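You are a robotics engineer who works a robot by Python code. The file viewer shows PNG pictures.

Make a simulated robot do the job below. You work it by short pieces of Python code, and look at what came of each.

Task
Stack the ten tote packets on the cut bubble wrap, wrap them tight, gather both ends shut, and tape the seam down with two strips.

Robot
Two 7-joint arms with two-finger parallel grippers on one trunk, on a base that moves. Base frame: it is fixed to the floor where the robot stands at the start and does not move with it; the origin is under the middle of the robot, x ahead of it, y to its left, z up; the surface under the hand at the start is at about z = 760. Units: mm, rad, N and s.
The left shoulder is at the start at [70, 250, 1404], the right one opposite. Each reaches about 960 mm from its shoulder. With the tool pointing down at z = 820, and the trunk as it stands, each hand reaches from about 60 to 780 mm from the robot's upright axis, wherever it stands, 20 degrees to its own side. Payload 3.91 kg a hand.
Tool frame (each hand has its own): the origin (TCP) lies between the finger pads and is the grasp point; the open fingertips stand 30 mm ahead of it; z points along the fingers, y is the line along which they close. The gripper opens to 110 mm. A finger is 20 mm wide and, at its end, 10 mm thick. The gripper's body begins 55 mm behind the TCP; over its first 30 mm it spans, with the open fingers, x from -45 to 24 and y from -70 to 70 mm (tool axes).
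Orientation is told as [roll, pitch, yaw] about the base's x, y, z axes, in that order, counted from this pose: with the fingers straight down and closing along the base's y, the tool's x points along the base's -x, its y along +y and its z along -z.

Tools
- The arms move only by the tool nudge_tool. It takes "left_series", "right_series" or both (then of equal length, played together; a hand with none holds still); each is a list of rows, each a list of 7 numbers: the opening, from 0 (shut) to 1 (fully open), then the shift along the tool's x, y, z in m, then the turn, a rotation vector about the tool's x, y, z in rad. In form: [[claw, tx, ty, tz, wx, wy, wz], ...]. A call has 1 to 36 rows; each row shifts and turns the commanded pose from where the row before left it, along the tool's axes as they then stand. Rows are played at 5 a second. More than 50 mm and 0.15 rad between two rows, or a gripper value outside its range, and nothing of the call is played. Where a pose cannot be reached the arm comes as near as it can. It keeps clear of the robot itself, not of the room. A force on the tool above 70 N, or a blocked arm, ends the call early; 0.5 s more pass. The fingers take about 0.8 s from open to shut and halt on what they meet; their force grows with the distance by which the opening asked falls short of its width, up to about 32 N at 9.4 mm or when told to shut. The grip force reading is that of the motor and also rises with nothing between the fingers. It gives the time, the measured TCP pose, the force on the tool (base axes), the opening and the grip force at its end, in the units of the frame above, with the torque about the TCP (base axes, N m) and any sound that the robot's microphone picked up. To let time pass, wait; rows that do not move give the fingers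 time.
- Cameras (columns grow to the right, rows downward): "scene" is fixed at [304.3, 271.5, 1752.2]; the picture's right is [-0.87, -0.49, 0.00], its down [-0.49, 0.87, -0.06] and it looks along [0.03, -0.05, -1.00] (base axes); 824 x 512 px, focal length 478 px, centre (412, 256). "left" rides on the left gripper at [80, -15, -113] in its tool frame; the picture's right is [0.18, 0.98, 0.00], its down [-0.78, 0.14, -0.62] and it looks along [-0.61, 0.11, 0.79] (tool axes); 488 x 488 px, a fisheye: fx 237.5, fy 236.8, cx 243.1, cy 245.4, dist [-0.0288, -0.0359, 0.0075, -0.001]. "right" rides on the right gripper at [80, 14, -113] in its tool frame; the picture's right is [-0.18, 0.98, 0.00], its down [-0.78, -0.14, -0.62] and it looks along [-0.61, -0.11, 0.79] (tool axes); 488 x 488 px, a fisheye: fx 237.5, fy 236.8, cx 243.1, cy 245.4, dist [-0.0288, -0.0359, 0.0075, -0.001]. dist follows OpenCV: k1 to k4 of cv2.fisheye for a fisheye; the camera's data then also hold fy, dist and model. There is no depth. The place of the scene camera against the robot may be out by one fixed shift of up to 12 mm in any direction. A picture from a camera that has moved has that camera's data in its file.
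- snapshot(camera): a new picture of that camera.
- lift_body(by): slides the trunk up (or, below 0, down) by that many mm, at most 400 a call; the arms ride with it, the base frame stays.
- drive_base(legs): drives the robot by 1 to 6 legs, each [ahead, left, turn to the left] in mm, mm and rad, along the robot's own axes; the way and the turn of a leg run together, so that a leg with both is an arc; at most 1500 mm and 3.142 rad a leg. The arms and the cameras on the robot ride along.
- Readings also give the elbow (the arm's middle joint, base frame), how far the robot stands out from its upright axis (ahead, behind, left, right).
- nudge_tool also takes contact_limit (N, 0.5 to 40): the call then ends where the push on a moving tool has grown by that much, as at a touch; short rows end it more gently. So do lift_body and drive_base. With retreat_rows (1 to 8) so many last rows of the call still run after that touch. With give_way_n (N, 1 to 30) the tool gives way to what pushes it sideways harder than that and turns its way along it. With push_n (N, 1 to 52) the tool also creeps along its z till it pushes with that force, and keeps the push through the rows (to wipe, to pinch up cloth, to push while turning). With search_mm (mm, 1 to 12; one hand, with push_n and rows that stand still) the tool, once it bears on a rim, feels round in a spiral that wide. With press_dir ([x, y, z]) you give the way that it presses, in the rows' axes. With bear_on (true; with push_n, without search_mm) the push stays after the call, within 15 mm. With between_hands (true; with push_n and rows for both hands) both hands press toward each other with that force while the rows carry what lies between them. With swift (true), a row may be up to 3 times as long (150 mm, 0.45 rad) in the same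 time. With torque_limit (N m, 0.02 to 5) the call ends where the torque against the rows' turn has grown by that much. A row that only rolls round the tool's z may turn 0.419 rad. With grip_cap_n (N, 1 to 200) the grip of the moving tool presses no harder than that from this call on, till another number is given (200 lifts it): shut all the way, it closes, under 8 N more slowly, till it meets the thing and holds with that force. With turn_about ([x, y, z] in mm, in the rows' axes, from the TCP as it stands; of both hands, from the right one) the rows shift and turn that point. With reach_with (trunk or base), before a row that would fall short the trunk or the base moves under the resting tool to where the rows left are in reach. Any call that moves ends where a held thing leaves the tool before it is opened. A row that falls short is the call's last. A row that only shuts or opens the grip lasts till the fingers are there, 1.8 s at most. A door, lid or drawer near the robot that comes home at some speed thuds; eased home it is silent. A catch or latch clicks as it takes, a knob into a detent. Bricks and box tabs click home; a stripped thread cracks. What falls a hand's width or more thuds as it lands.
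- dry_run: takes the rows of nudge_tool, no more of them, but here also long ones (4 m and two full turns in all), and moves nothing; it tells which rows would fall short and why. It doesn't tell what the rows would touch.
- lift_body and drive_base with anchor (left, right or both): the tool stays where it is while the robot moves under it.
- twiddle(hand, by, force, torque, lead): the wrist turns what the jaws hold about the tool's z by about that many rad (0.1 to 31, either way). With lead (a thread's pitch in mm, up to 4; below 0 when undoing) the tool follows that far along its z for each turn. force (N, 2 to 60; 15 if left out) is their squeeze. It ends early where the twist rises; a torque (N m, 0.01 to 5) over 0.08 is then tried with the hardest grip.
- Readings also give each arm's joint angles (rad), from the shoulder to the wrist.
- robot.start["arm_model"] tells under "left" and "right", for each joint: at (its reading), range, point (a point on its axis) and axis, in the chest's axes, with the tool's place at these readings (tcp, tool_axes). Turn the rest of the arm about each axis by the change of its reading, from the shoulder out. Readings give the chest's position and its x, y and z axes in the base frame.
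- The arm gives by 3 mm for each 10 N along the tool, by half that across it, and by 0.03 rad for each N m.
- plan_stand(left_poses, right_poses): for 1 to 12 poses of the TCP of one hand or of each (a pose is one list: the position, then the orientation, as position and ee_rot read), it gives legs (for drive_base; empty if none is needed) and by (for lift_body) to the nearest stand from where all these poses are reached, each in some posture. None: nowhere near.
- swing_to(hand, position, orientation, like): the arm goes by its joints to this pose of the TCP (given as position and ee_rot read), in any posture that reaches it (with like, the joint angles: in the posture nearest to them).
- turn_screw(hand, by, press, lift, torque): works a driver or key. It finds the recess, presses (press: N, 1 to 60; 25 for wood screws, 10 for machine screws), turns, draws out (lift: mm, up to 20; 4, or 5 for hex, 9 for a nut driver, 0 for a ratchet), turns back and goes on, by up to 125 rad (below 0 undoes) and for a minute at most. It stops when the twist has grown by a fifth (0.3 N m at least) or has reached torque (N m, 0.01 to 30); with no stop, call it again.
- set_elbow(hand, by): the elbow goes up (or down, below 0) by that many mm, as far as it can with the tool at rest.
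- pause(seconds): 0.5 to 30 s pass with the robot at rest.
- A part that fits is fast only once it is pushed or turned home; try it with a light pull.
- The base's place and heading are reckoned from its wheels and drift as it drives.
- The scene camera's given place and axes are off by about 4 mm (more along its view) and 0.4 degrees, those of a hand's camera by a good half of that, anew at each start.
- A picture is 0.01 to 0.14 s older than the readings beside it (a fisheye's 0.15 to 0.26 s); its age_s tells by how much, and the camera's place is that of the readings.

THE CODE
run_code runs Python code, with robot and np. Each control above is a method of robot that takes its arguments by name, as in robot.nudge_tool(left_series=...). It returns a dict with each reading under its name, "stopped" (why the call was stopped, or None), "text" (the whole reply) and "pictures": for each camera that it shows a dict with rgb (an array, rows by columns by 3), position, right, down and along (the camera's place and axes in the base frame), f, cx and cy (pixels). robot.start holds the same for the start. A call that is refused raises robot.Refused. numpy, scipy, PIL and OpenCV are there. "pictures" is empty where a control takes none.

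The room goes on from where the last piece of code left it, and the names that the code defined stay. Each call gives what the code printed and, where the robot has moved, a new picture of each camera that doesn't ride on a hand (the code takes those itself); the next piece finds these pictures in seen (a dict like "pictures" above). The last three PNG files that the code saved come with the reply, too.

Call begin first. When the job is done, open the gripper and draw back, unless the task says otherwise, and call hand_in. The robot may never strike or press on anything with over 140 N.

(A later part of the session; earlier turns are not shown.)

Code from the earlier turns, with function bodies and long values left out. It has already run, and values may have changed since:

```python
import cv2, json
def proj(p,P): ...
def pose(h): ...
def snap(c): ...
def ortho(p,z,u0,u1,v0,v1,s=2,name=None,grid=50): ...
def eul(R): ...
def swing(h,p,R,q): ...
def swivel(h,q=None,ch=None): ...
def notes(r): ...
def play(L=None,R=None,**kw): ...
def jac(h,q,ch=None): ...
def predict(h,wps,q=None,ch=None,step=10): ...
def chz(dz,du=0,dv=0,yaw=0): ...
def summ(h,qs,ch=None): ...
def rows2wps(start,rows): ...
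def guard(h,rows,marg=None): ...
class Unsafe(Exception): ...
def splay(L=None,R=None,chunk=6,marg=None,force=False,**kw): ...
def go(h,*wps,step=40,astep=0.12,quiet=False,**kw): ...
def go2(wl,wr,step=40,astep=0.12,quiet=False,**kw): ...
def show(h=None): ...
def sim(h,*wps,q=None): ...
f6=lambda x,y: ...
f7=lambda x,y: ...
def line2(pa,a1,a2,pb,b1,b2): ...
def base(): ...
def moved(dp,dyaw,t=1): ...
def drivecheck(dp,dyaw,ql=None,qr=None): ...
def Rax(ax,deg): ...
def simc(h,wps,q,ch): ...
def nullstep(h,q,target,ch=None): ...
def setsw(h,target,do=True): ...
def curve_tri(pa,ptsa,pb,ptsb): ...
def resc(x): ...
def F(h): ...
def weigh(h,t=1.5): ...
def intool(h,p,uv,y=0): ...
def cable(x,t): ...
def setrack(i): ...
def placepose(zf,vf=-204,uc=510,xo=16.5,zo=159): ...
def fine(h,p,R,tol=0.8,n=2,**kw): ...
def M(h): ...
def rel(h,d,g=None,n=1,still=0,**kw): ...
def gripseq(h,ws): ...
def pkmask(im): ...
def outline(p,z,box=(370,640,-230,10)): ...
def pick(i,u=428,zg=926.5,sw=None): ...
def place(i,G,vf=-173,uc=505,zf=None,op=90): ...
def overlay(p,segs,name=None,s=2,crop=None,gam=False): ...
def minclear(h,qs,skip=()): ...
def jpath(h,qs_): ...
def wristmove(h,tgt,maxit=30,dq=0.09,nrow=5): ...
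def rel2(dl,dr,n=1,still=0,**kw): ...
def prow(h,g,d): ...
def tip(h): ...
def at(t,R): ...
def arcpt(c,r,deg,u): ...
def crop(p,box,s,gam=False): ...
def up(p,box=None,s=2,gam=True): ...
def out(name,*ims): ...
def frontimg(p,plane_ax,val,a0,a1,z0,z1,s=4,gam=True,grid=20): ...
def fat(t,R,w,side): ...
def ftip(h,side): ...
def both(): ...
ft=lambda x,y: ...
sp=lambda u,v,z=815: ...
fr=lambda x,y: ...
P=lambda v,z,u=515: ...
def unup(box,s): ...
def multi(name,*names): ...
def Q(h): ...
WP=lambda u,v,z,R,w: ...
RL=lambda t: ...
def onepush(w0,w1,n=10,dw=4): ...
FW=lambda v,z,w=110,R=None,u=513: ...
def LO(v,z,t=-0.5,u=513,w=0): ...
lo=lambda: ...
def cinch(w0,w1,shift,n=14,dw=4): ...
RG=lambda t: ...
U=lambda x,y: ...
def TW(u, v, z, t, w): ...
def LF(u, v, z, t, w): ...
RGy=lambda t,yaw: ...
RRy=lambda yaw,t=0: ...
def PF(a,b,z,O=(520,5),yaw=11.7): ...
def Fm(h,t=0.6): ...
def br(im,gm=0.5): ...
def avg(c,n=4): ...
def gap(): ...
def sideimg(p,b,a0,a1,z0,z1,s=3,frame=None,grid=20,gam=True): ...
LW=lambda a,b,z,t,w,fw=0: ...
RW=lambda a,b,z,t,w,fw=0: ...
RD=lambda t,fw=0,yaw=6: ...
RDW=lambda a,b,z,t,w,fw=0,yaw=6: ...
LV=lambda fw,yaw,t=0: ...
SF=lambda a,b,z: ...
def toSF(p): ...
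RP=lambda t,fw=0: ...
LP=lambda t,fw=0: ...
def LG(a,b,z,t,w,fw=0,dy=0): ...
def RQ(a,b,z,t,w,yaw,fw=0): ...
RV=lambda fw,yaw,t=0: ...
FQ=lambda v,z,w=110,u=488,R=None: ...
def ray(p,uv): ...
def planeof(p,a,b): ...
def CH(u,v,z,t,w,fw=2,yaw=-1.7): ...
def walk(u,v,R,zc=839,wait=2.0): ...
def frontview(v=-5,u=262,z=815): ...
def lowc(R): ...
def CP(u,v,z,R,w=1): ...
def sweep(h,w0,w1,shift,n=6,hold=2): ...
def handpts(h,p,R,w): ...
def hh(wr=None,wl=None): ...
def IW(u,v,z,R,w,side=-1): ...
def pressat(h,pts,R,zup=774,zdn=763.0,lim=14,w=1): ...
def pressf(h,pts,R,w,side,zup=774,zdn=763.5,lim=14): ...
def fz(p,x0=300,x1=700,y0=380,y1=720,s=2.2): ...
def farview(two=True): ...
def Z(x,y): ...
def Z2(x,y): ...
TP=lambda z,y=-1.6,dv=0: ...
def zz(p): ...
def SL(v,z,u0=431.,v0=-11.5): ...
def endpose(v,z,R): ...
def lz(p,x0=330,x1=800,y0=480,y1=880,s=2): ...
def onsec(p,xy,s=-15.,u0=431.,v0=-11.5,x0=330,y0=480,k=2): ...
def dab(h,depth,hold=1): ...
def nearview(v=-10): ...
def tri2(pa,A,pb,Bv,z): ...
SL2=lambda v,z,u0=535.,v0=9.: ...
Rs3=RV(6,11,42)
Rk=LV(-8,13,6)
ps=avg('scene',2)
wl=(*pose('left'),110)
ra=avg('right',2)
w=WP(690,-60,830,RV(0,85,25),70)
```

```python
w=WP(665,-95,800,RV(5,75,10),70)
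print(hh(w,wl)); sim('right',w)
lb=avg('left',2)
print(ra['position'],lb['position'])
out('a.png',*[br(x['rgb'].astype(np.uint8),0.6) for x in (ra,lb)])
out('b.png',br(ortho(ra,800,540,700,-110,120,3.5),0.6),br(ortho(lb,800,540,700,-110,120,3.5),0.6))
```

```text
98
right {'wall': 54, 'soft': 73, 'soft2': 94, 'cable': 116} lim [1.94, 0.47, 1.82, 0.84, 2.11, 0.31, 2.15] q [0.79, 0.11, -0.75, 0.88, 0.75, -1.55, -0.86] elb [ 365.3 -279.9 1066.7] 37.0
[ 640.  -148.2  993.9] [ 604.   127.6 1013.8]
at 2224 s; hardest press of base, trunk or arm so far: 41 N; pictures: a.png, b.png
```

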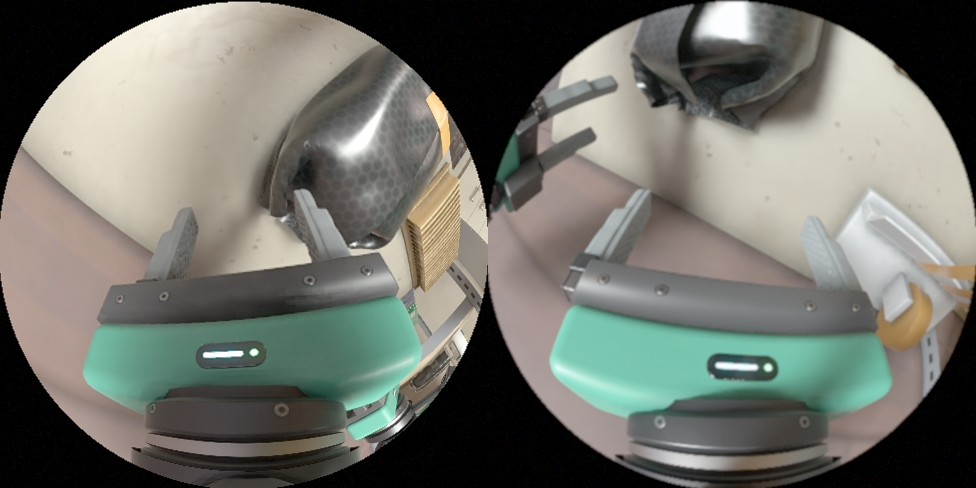

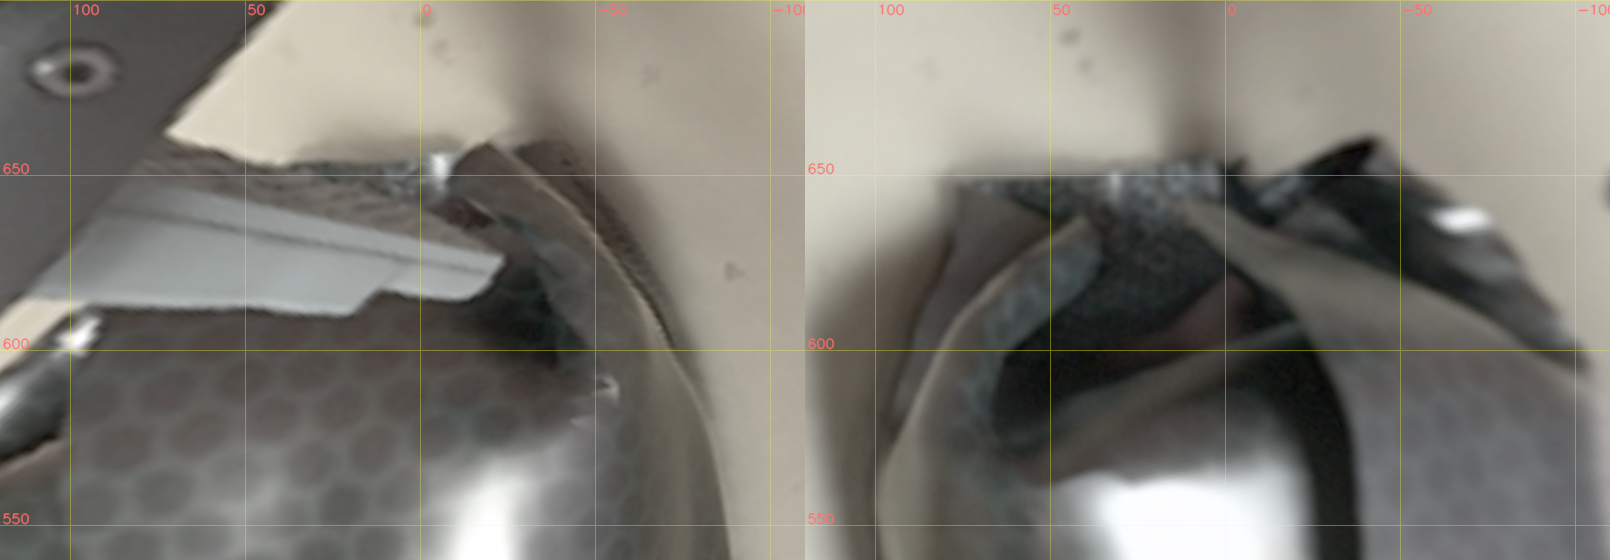

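```python
go('right',WP(665,-115,850,RV(5,75,10),110),WP(660,-120,800,RV(5,75,10),110),step=20)
rb=avg('right',2)
print(rb['position'])
def cropz(p,c,rad=110,s=3.5,gam=0.6):
    x,y=proj(p,np.array(c,float)) if False else (None,None)
out('a.png',br(cv2.resize(rb['rgb'].astype(np.uint8),None,fx=2,fy=2,interpolation=cv2.INTER_CUBIC),0.6))
```

```text
right p [ 665.  -123.1  828.5] z [-0.14, 0.12, -0.98] y [-0.96, 0.24, 0.17] F [ 0.  -0.5  0.4] w 110.1 gf 0.1 elb [ 352.9 -299.4 1062.6] sw 37.9 q [0.76, 0.16, -0.74, 0.95, 0.75, -1.57, -0.87] {'wall': 61, 'soft': 72}
[ 648.4 -211.3  934.8]
at 2226 s; hardest press of base, trunk or arm so far: 41 N; pictures: scene, a.png
```

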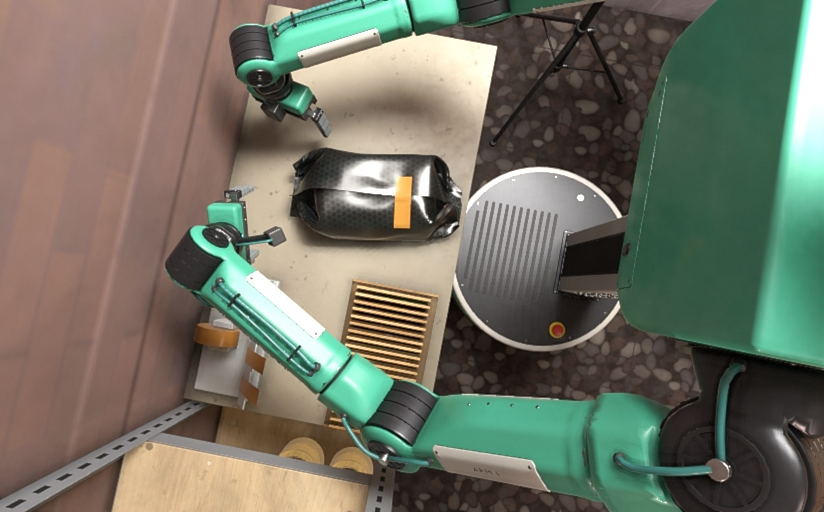

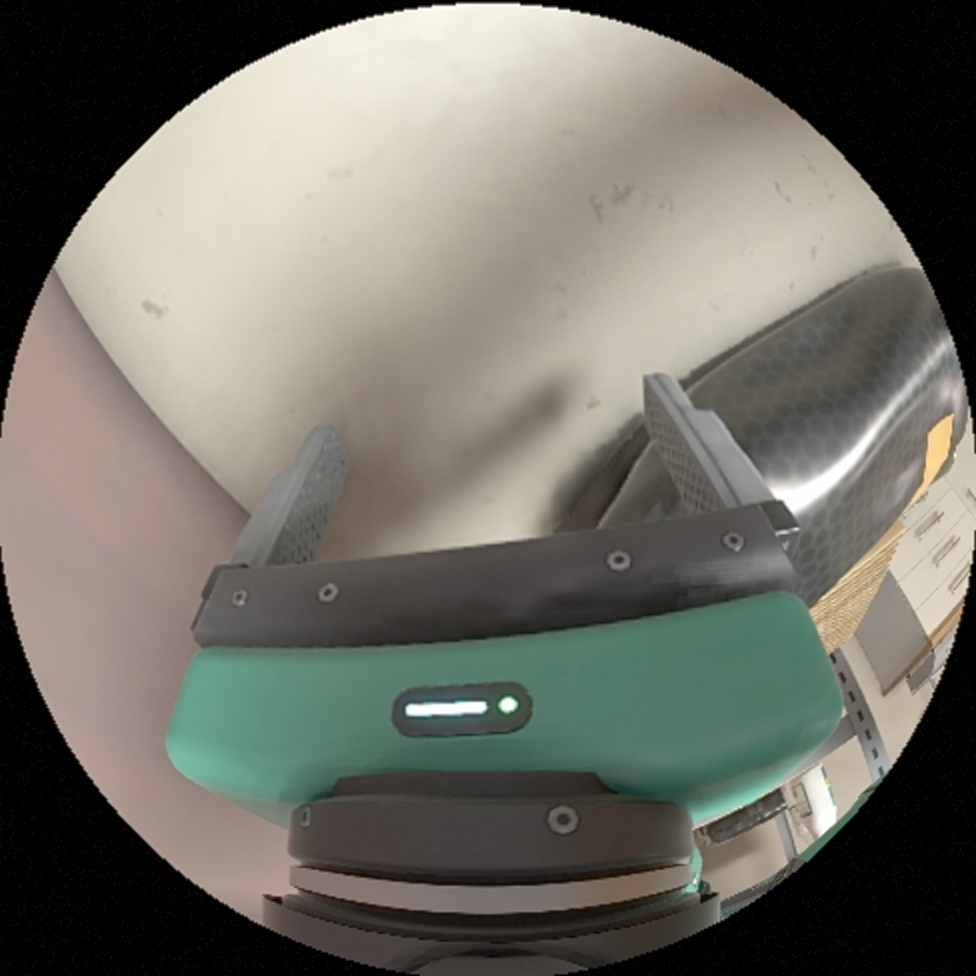

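```python
Rr1=RV(-3,25,0)
seq=[WP(650,-100,875,RV(0,50,4),80),IW(614,-16,872,Rr1,66,1),IW(612,-18,820,Rr1,66,1),IW(608,-20,790,Rr1,66,1),IW(607,-21,772,Rr1,66,1)]
print([hh(w,wl) for w in seq]); sim('right',*seq)
go('right',WP(660,-115,860,RV(5,75,10),80),*seq[:2],step=20)
go('right',seq[2],step=7,contact_limit=6,quiet=True); a=snap('left'); print(F('right'))
go('right',*seq[3:],step=5,contact_limit=6); b=snap('left'); c_=snap('right')
print(ftip('right',1))
out('a.png',br(ortho(a,800,540,700,-110,120,3),0.6),br(ortho(b,800,540,700,-110,120,3),0.6))
out('b.png',br(cv2.resize(c_['rgb'][:330].astype(np.uint8),None,fx=2,fy=2,interpolation=cv2.INTER_CUBIC),0.6))
```

```text
[112, 55, 55, 56, 54]
right {'wall': 61, 'soft': 72, 'soft2': 94, 'cable': 95} lim [1.78, 0.42, 1.83, 0.91, 2.11, 0.19, 2.14] q [0.63, 0.02, -0.71, 1.03, 0.41, -1.59, 0.15] elb [ 319.7 -243.8 1023.5] 26.9
right p [629.5 -45.4 901.8] z [-0.05, -0.02, -1.0] y [-0.42, 0.91, 0.0] F [-0.5  0.1 -0.2] w 66.0 gf 0.0 elb [ 331.4 -250.3 1038.4] sw 26.1 q [0.68, 0.04, -0.67, 1.25, 0.44, -1.82, 0.2] {'soft': 73}
[-0.3 -0.3 -0.5]
right p [622.  -50.7 803.5] z [-0.05, -0.02, -1.0] y [-0.42, 0.91, -0.0] F [1.9 0.4 0.6] w 66.0 gf 0.0 elb [ 317.  -244.8 1024.5] sw 26.4 q [0.62, 0.02, -0.7, 1.05, 0.4, -1.59, 0.15] {'soft': 72}
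[606.6 -21.5 773.5]
at 2236 s; hardest press of base, trunk or arm so far: 41 N; pictures: scene, a.png, b.png
```

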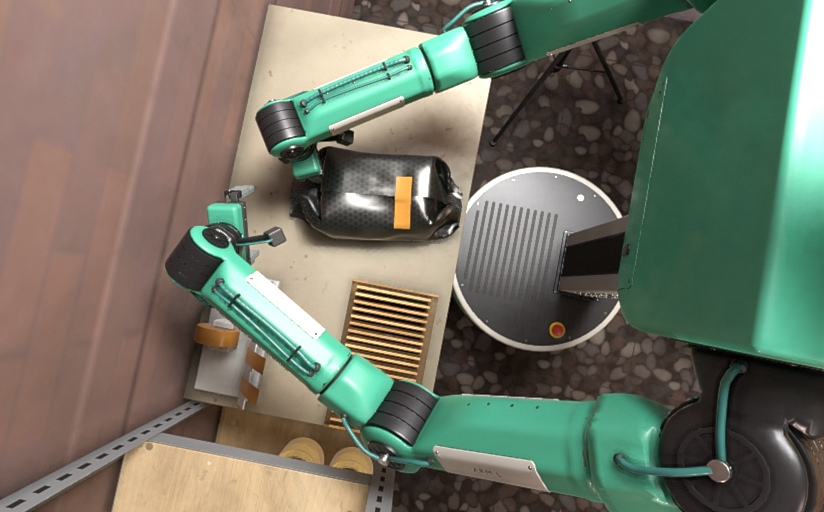

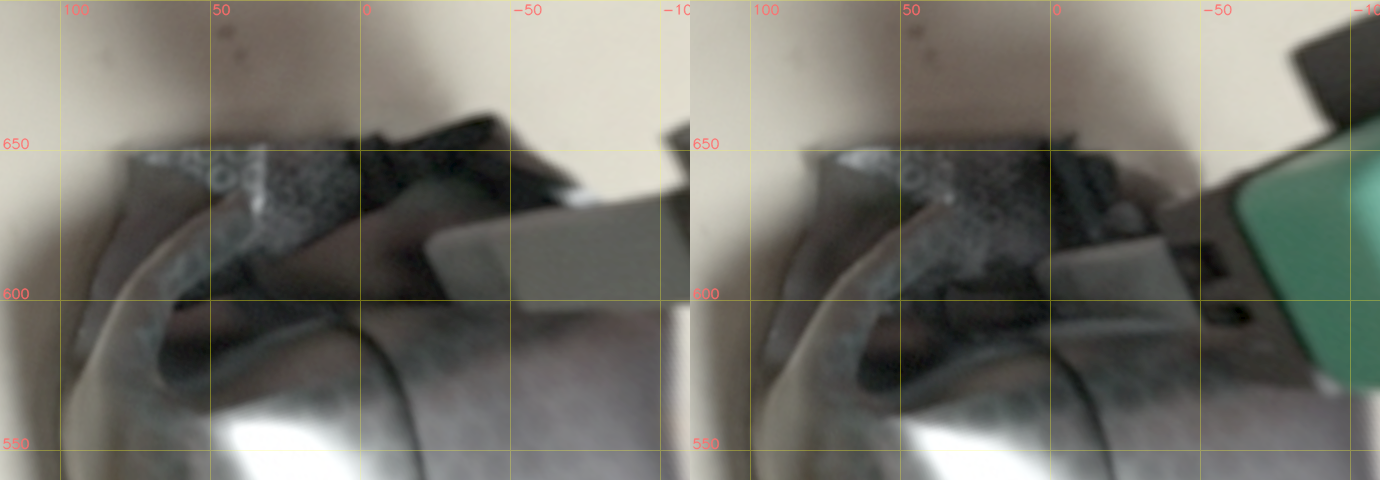

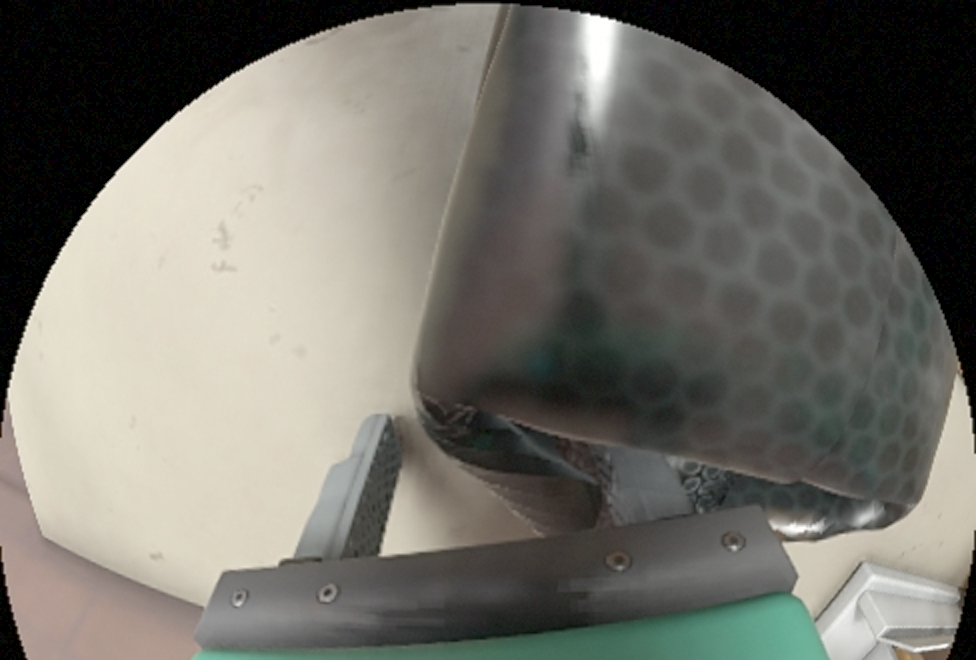

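```python
sweep('right',66,14,(-8,24,-2),n=6,hold=1); show('right')
b=snap('right')
sweep('right',14,0,(-1,4,0),n=2,hold=4); show('right')
c_=snap('right'); a=snap('left')
out('a.png',br(ortho(a,800,540,700,-110,120,3),0.6))
out('b.png',*[br(cv2.resize(x['rgb'][100:330,100:].astype(np.uint8),None,fx=2,fy=2,interpolation=cv2.INTER_CUBIC),0.6) for x in (b,c_)])
```

```text
right p [613.2 -25.6 800.5] z [-0.04, -0.02, -1.0] y [-0.43, 0.9, -0.0] F [-0.9 -0.   1.4] w 14.4 gf 0.6 elb [ 310.6 -230.6 1025.9] sw 25.1 q [0.61, -0.02, -0.72, 1.04, 0.38, -1.59, 0.17] {'soft': 72}
right p [612.4 -23.2 800.3] z [-0.05, -0.03, -1.0] y [-0.43, 0.9, -0.0] F [0.1 0.2 2. ] w 6.6 gf 18.2 elb [ 310.8 -226.5 1021.1] sw 25.0 q [0.61, -0.02, -0.72, 1.04, 0.38, -1.59, 0.18] {'soft': 72}
at 2239 s; hardest press of base, trunk or arm so far: 41 N; pictures: scene, a.png, b.png
```

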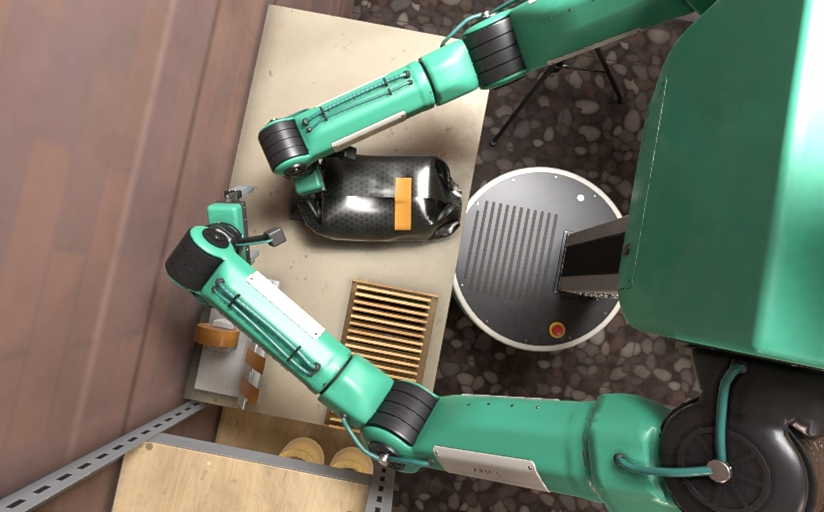

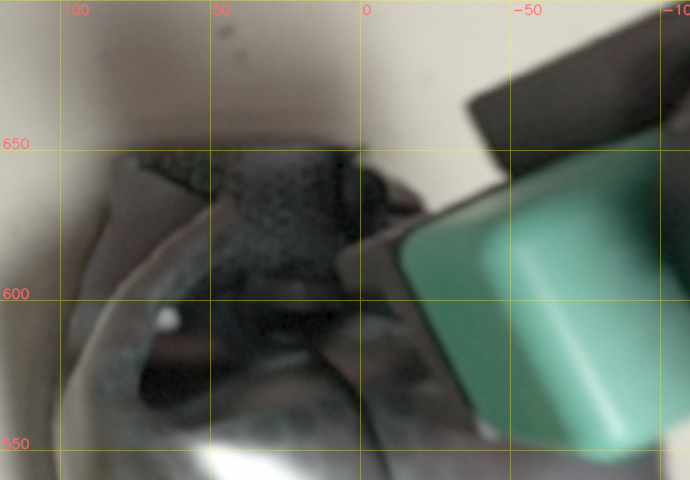

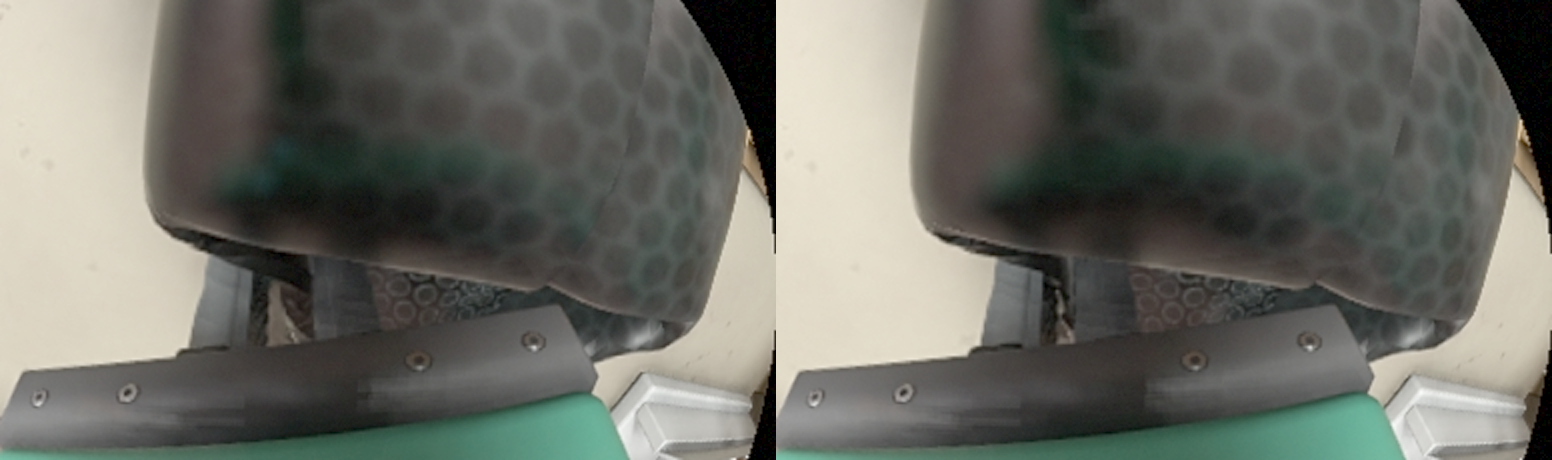

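```python
Rr2=RV(-5,68,0)
seq=[WP(618,-18,770,Rr2,0)]
print([hh(w,wl) for w in seq]); sim('right',*seq)
go('right',*seq,astep=0.1,step=3)
c_=snap('right'); a=snap('left')
out('a.png',br(ortho(a,800,540,700,-110,120,3),0.6))
out('b.png',br(cv2.resize(c_['rgb'][:330].astype(np.uint8),None,fx=2,fy=2,interpolation=cv2.INTER_CUBIC),0.6))
```

```text
[27]
right {'wall': 114, 'soft': 72, 'soft2': 93} lim [1.77, 0.38, 1.67, 0.93, 2.37, 0.41, 2.53] q [0.71, -0.01, -0.9, 0.96, 0.49, -1.55, -0.48] elb [ 340.5 -231.  1043.5] 35.3
right p [620.  -15.4 800.2] z [-0.04, -0.08, -1.0] y [-0.92, 0.38, 0.0] F [-1.  -0.5  2.3] w 6.5 gf 18.7 elb [ 334.9 -231.8 1043.7] sw 34.7 q [0.7, -0.01, -0.89, 0.98, 0.48, -1.56, -0.47] {'soft': 72}
at 2241 s; hardest press of base, trunk or arm so far: 41 N; pictures: scene, a.png, b.png
```

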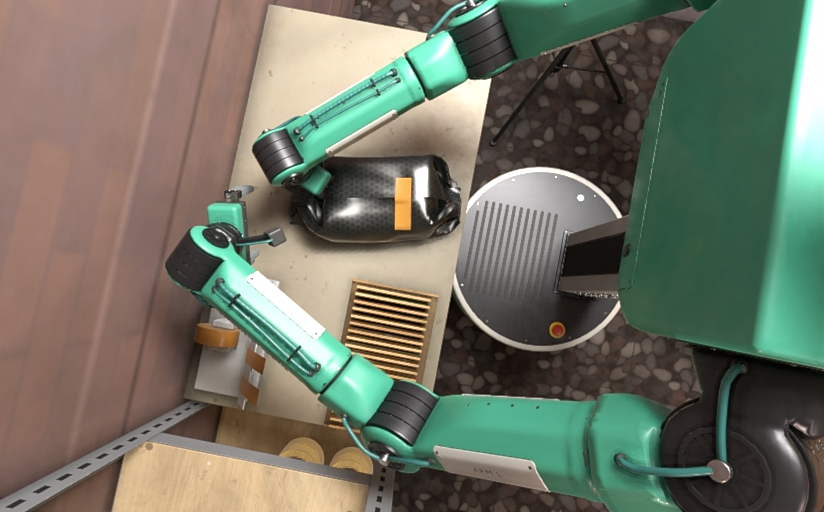

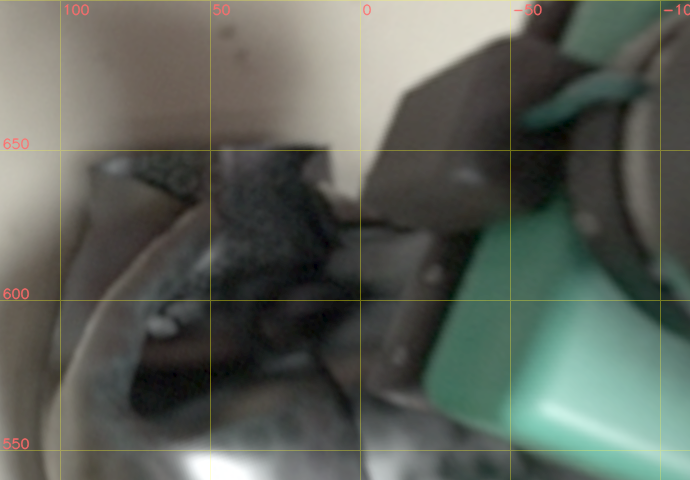

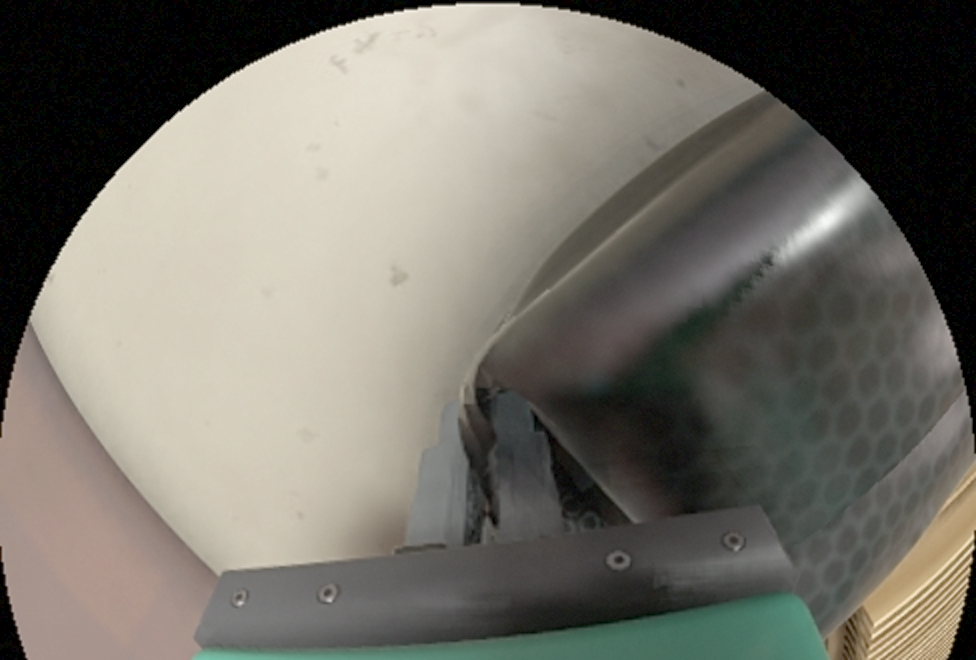

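```python
sweep('right',6.5,26,(9,-3.5,1),n=3,hold=1)
rel('right',(6,0,40),n=5); rel('right',(10,-10,55),n=3)
go('right',WP(630,-130,885,RV(0,30,10),60),step=25,quiet=True)
wr=(*pose('right'),60)
fa=farview()
ps=avg('scene',2)
out('b.png',br(ortho(ps,830,280,700,-150,160,2),0.6))
```

```text
at 2249 s; hardest press of base, trunk or arm so far: 41 N; pictures: scene, a.png, b.png
```

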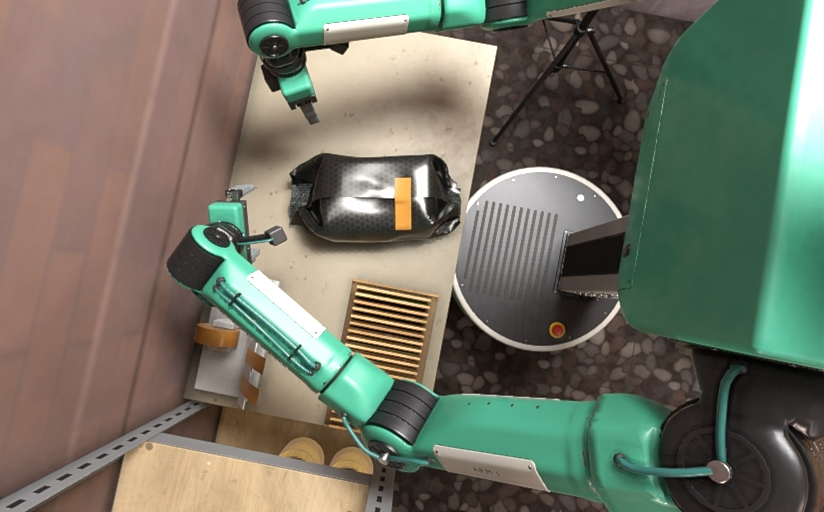

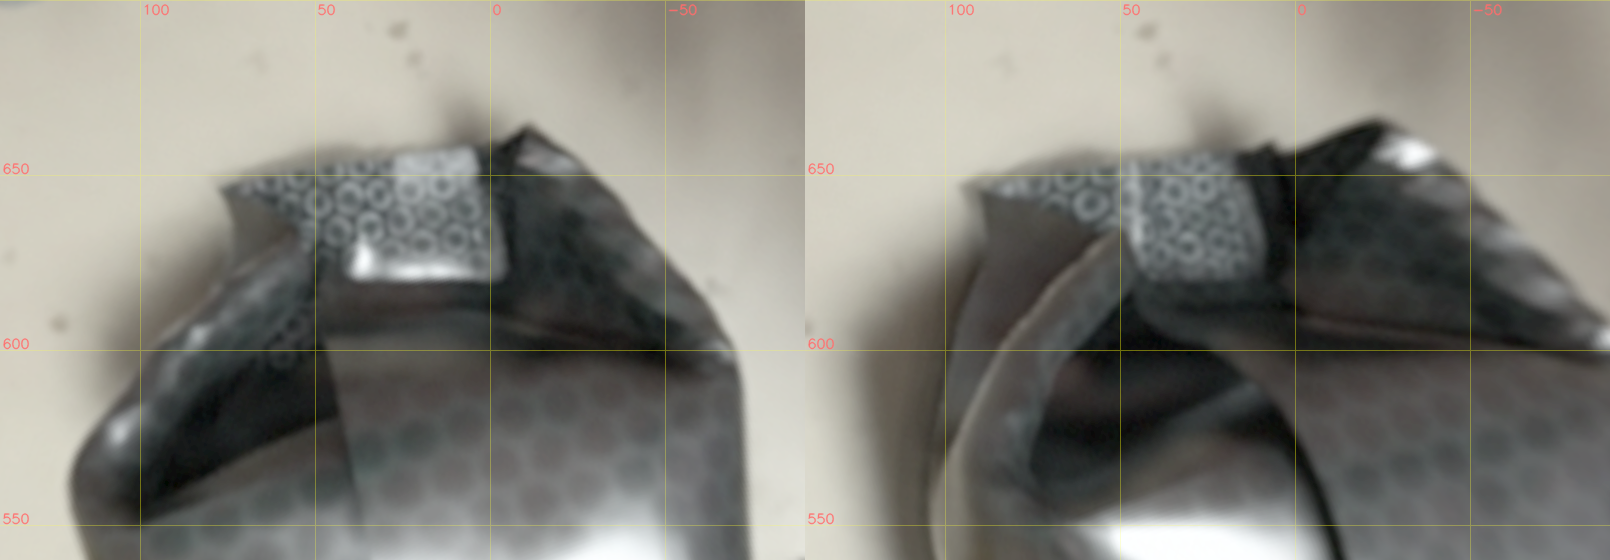

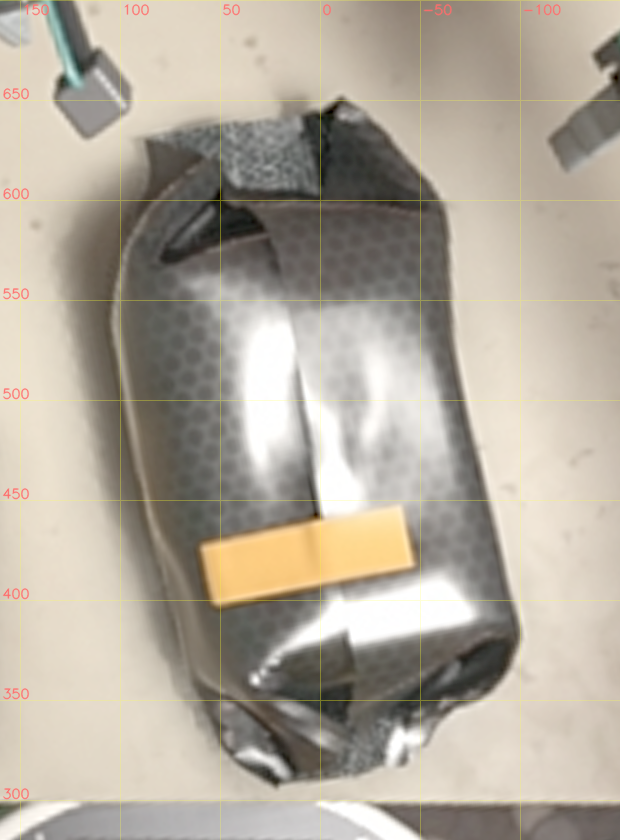

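```python
Rq_=LV(-6,12,0)
seq=[WP(700,52,800,Rq_,110),WP(690,48,764.5,Rq_,110),WP(660,41,763.5,Rq_,110)]
print([hh(wr,w) for w in seq]); sim('left',*seq)
go('left',WP(692,60,860,LV(-3,10,5),110),seq[0],step=20,quiet=True)
go('left',seq[1],step=8,contact_limit=6,quiet=True)
go('left',seq[2],step=8,contact_limit=6)
a=snap('left')
sweep('left',110,72,(-16,-3,0)); show('left')
b=snap('left')
sweep('left',72,40,(-14,-3,0)); show('left')
c_=snap('left')
out('a.png',*[br(x['rgb'][:330].astype(np.uint8),0.6) for x in (a,b,c_)])
```

```text
[71, 77, 71]
left {'post1': 63, 'board': 103, 'wall': 41, 'table': 120, 'tape': 47} lim [1.91, 0.32, 1.6, 0.43, 1.9, 0.56, 2.22] q [0.84, 0.0, -0.97, 0.71, 0.76, -1.42, 0.78] elb [ 377.4  232.6 1081.6] 44.8
left p [662.5  43.8 792.9] z [-0.11, -0.02, -0.99] y [-0.21, 0.98, 0.0] F [0.2 0.2 0.5] w 109.9 gf 0.1 elb [ 376.1  240.2 1082. ] sw 45.2 q [0.84, 0.01, -0.97, 0.73, 0.77, -1.42, 0.79] {'wall': 78}
left p [647.9  40.4 792.4] z [-0.11, -0.02, -0.99] y [-0.2, 0.98, 0.0] F [ 0.4  0.3 -0.9] w 71.8 gf 0.1 elb [ 367.2  247.8 1070.3] sw 44.9 q [0.81, 0.04, -0.98, 0.82, 0.75, -1.45, 0.83] {}
left p [631.5  37.7 794. ] z [-0.11, -0.02, -0.99] y [-0.2, 0.98, 0.01] F [-0.4  0.  -0.2] w 40.0 gf 0.0 elb [ 361.9  256.2 1063.8] sw 44.5 q [0.78, 0.05, -0.98, 0.89, 0.74, -1.47, 0.86] {}
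at 2259 s; hardest press of base, trunk or arm so far: 41 N; pictures: scene, a.png
```

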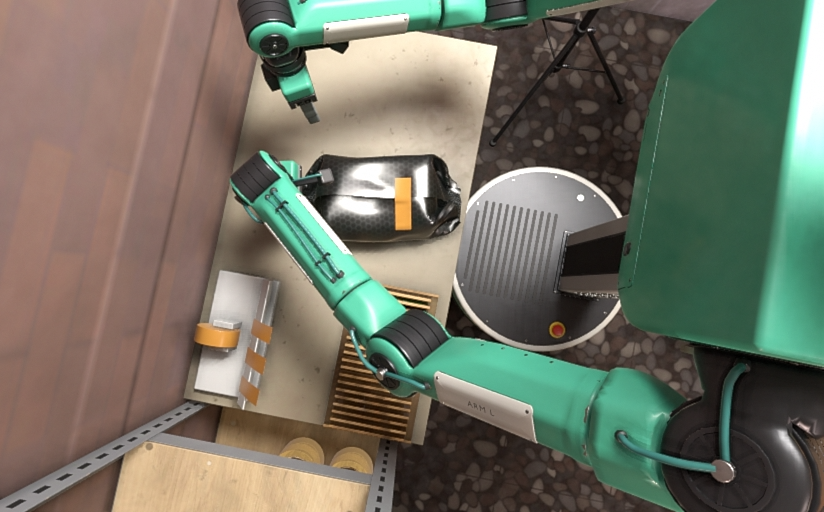

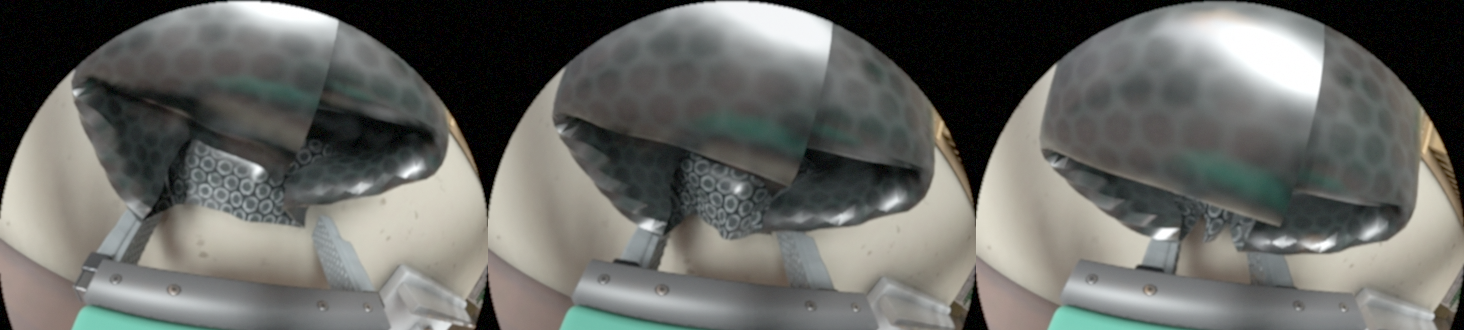

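```python
sweep('left',40,16,(-7,-1,0),n=3,hold=0)
gripseq('left',[0,0,0,0]); show('left')
a=snap('left')
gripseq('left',[25,45,65,80]); 
b=snap('left')
rel('left',(60,12,3),n=6)
go('left',WP(695,45,830,Rq_,110),step=20,quiet=True)
fa=farview()
ps=avg('scene',2)
out('b.png',br(ortho(ps,830,280,700,-150,160,2),0.6))
out('c.png',*[br(x['rgb'][:330].astype(np.uint8),0.6) for x in (a,b)])
```

```text
left p [627.   35.2 792.2] z [-0.11, -0.02, -0.99] y [-0.2, 0.98, 0.0] F [-0.5 -0.3  0.1] w 7.5 gf 4.9 elb [ 353.8  257.9 1059.7] sw 44.3 q [0.76, 0.06, -0.99, 0.92, 0.74, -1.48, 0.88] {}
at 2273 s; hardest press of base, trunk or arm so far: 41 N; pictures: scene, a.png, b.png, c.png
```

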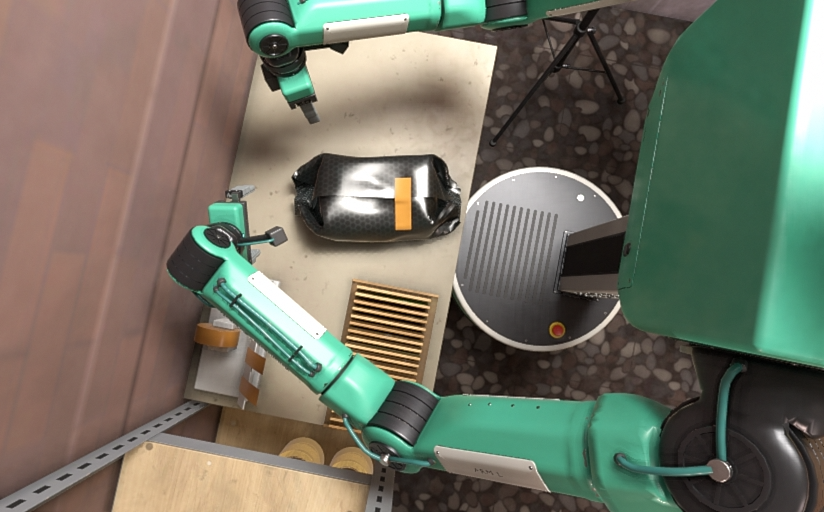

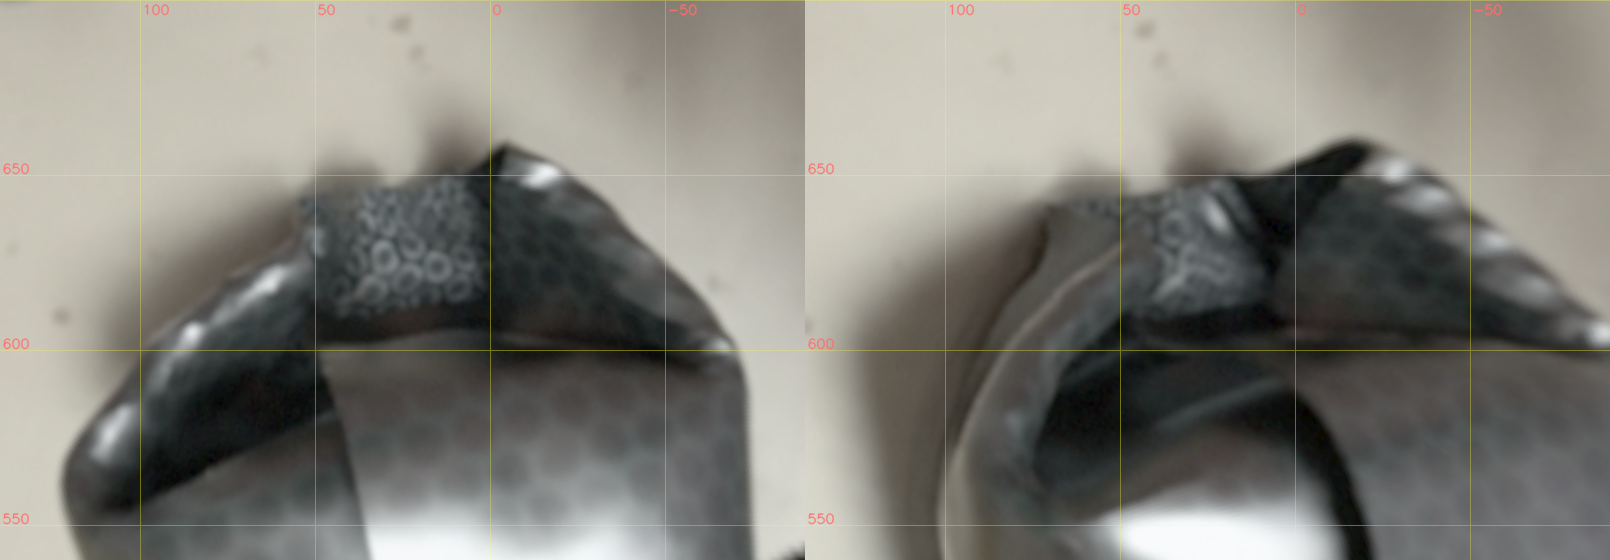

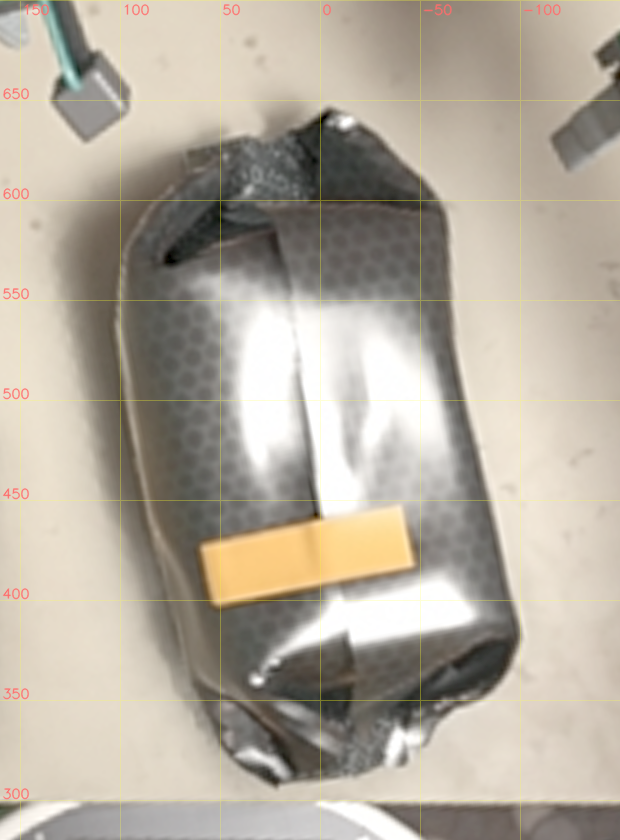

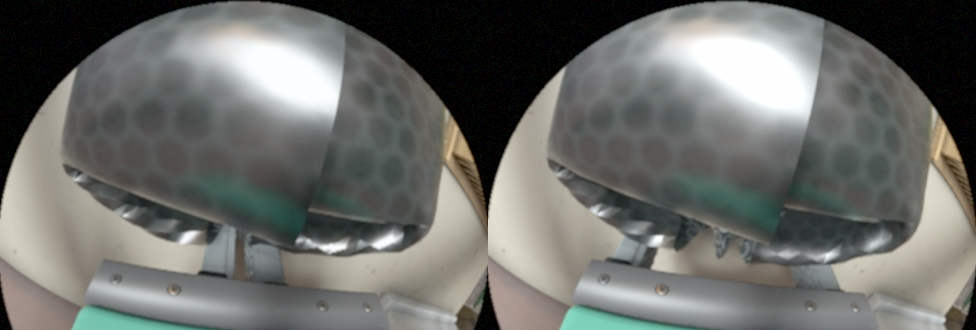

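```python
Re=LV(-8,20,0)
go('right',WP(560,-160,900,RV(3,15,15),60),step=30,quiet=True); wr=(*pose('right'),60)
seq=[WP(685,20,875,LV(-4,10,0),0),WP(668,-42,850,Re,0),WP(662,-42,790,Re,0),WP(648,-8,788,Re,0),WP(632,10,786,Re,0),WP(620,18,786,Re,0),WP(614,20,786,Re,0)]
print([hh(wr,w) for w in seq]); sim('left',*seq)
go('left',*seq[:2],step=25,quiet=True)
go('left',seq[2],step=12,quiet=True,contact_limit=6)
go('left',*seq[3:5],step=6,quiet=True); a=snap('left'); print(F('left'))
go('left',seq[5],step=4,quiet=True); b=snap('left'); print(F('left'))
out('a.png',*[br(x['rgb'][:330].astype(np.uint8),0.6) for x in (a,b)])
```

```text
[86, 27, 35, 55, 70, 79, 82]
left {'post1': 62, 'board': 102, 'wall': 59, 'tape': 48} lim [1.9, 0.21, 1.62, 0.46, 1.9, 0.4, 1.96] q [0.76, 0.06, -0.95, 0.99, 0.75, -1.54, 1.04] elb [ 354.8  257.7 1056.9] 41.8
[-0.2  0.2  0.1]
[ 0.  -0.5  0.6]
at 2284 s; hardest press of base, trunk or arm so far: 41 N; pictures: scene, a.png
```

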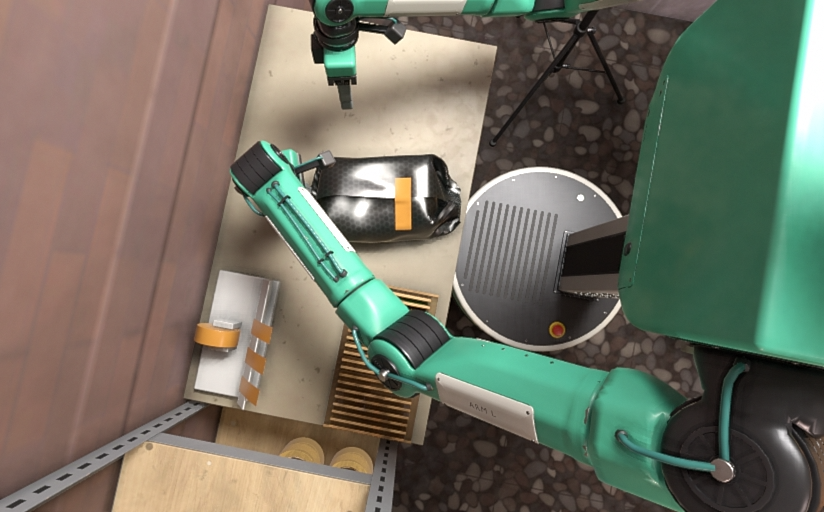

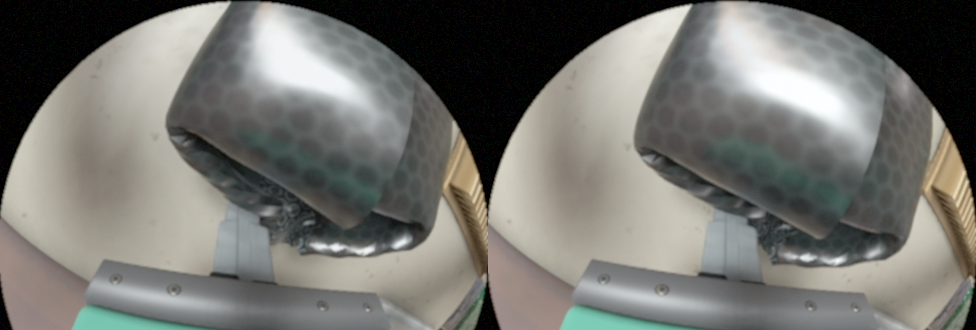

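```python
go('left',WP(608,17,786,Re,0),step=4,quiet=True); print(F('left'))
go('left',WP(640,12,788,Re,0),WP(680,10,795,Re,0),WP(688,25,850,LV(-3,12,0),0),step=12,quiet=True)
fa=farview()
ps=avg('scene',2)
out('b.png',br(ortho(ps,830,280,700,-150,160,2),0.6))
```

```text
[ 0.8 -0.1  0.4]
at 2291 s; hardest press of base, trunk or arm so far: 41 N; pictures: scene, a.png, b.png
```

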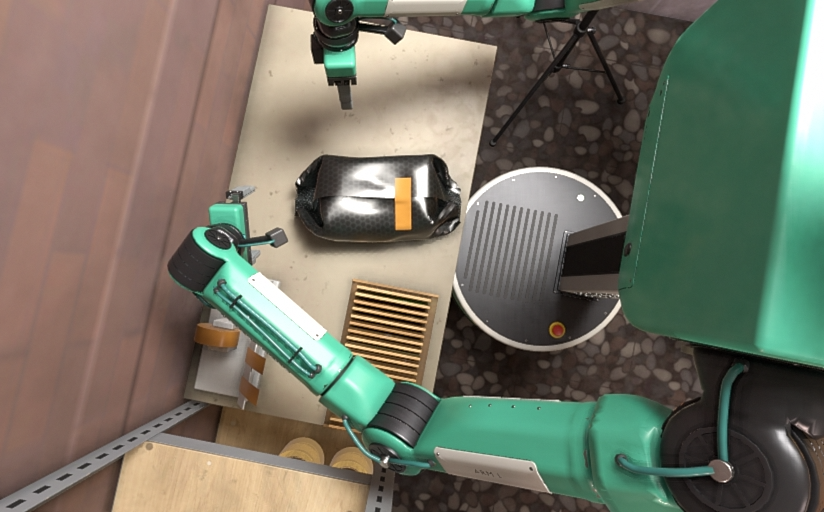

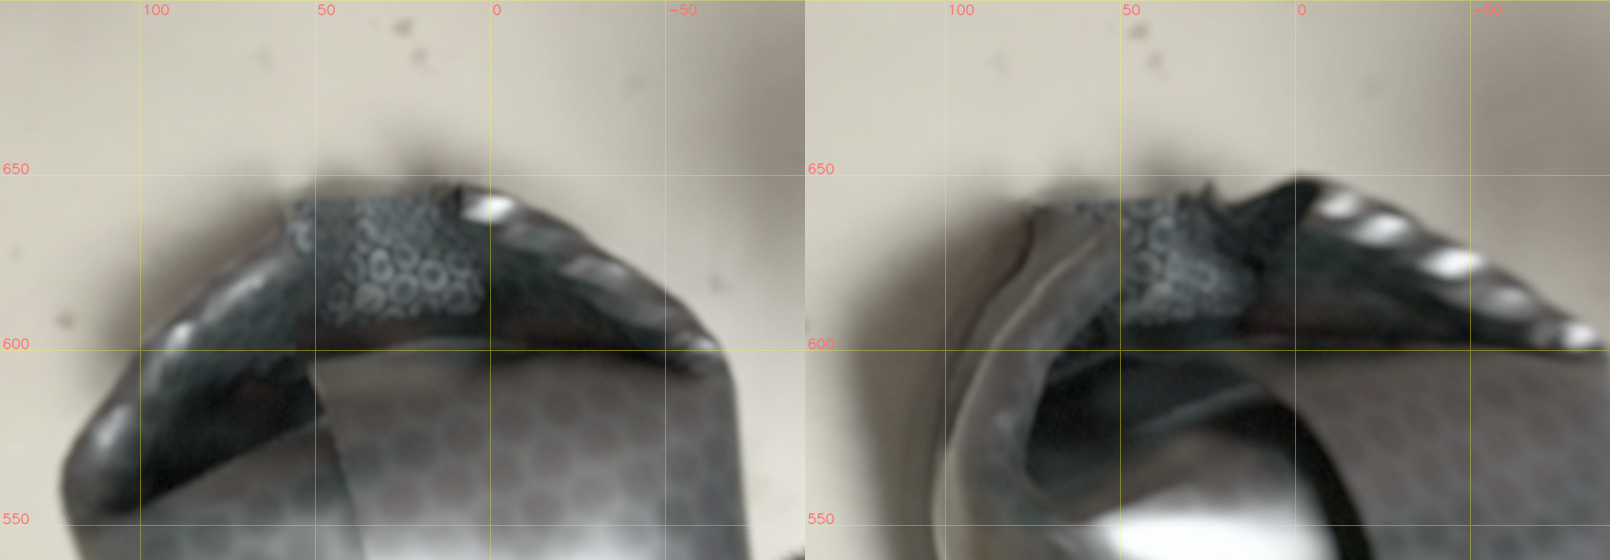

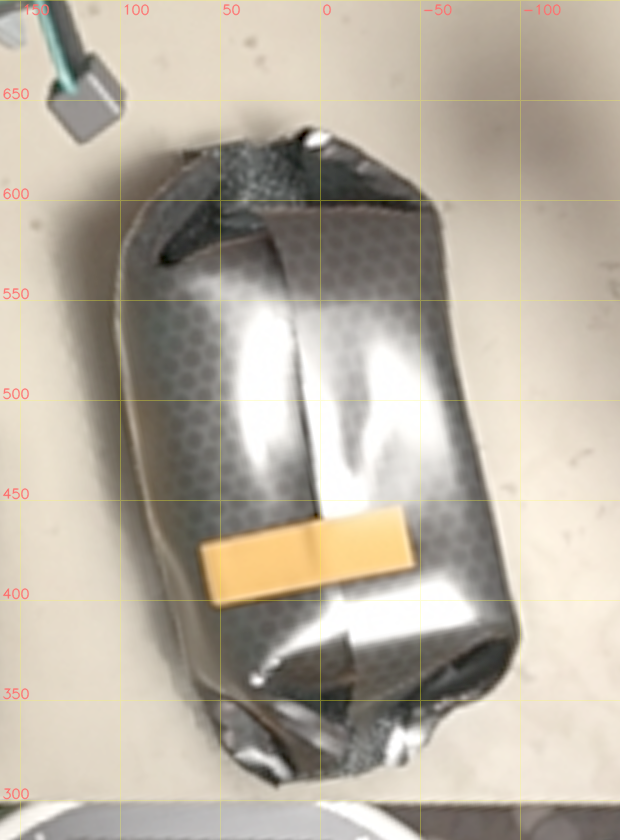

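```python
Re=LV(-8,10,0)
seq=[WP(670,100,850,Re,0),WP(648,100,782,Re,0),WP(630,74,780,Re,0),WP(614,60,780,Re,0),WP(600,56,780,Re,0)]
sim('left',*seq)
go('left',seq[0],step=25,quiet=True)
go('left',seq[1],step=12,quiet=True,contact_limit=6)
go('left',*seq[2:4],step=6,quiet=True); a=snap('left'); print(F('left'))
go('left',seq[4],step=4,quiet=True); b=snap('left'); print(F('left'))
go('left',WP(635,64,782,Re,0),WP(675,72,795,Re,0),WP(688,50,850,LV(-3,12,0),0),step=12,quiet=True)
out('c.png',*[br(x['rgb'][:330].astype(np.uint8),0.6) for x in (a,b)])
fa=farview()
ps=avg('scene',2)
out('b.png',br(ortho(ps,830,280,700,-150,160,2),0.6))
```

```text
left {'post1': 59, 'board': 102, 'wall': 58, 'tape': 45} lim [1.89, 0.53, 1.58, 0.86, 1.89, 0.38, 2.12] q [0.73, 0.15, -0.98, 1.07, 0.78, -1.55, 0.88] elb [ 345.5  292.  1053.8] 45.8
[ 0.9 -0.6 -0.2]
[-0.3  1.  -0.7]
at 2305 s; hardest press of base, trunk or arm so far: 41 N; pictures: scene, c.png, a.png, b.png
```

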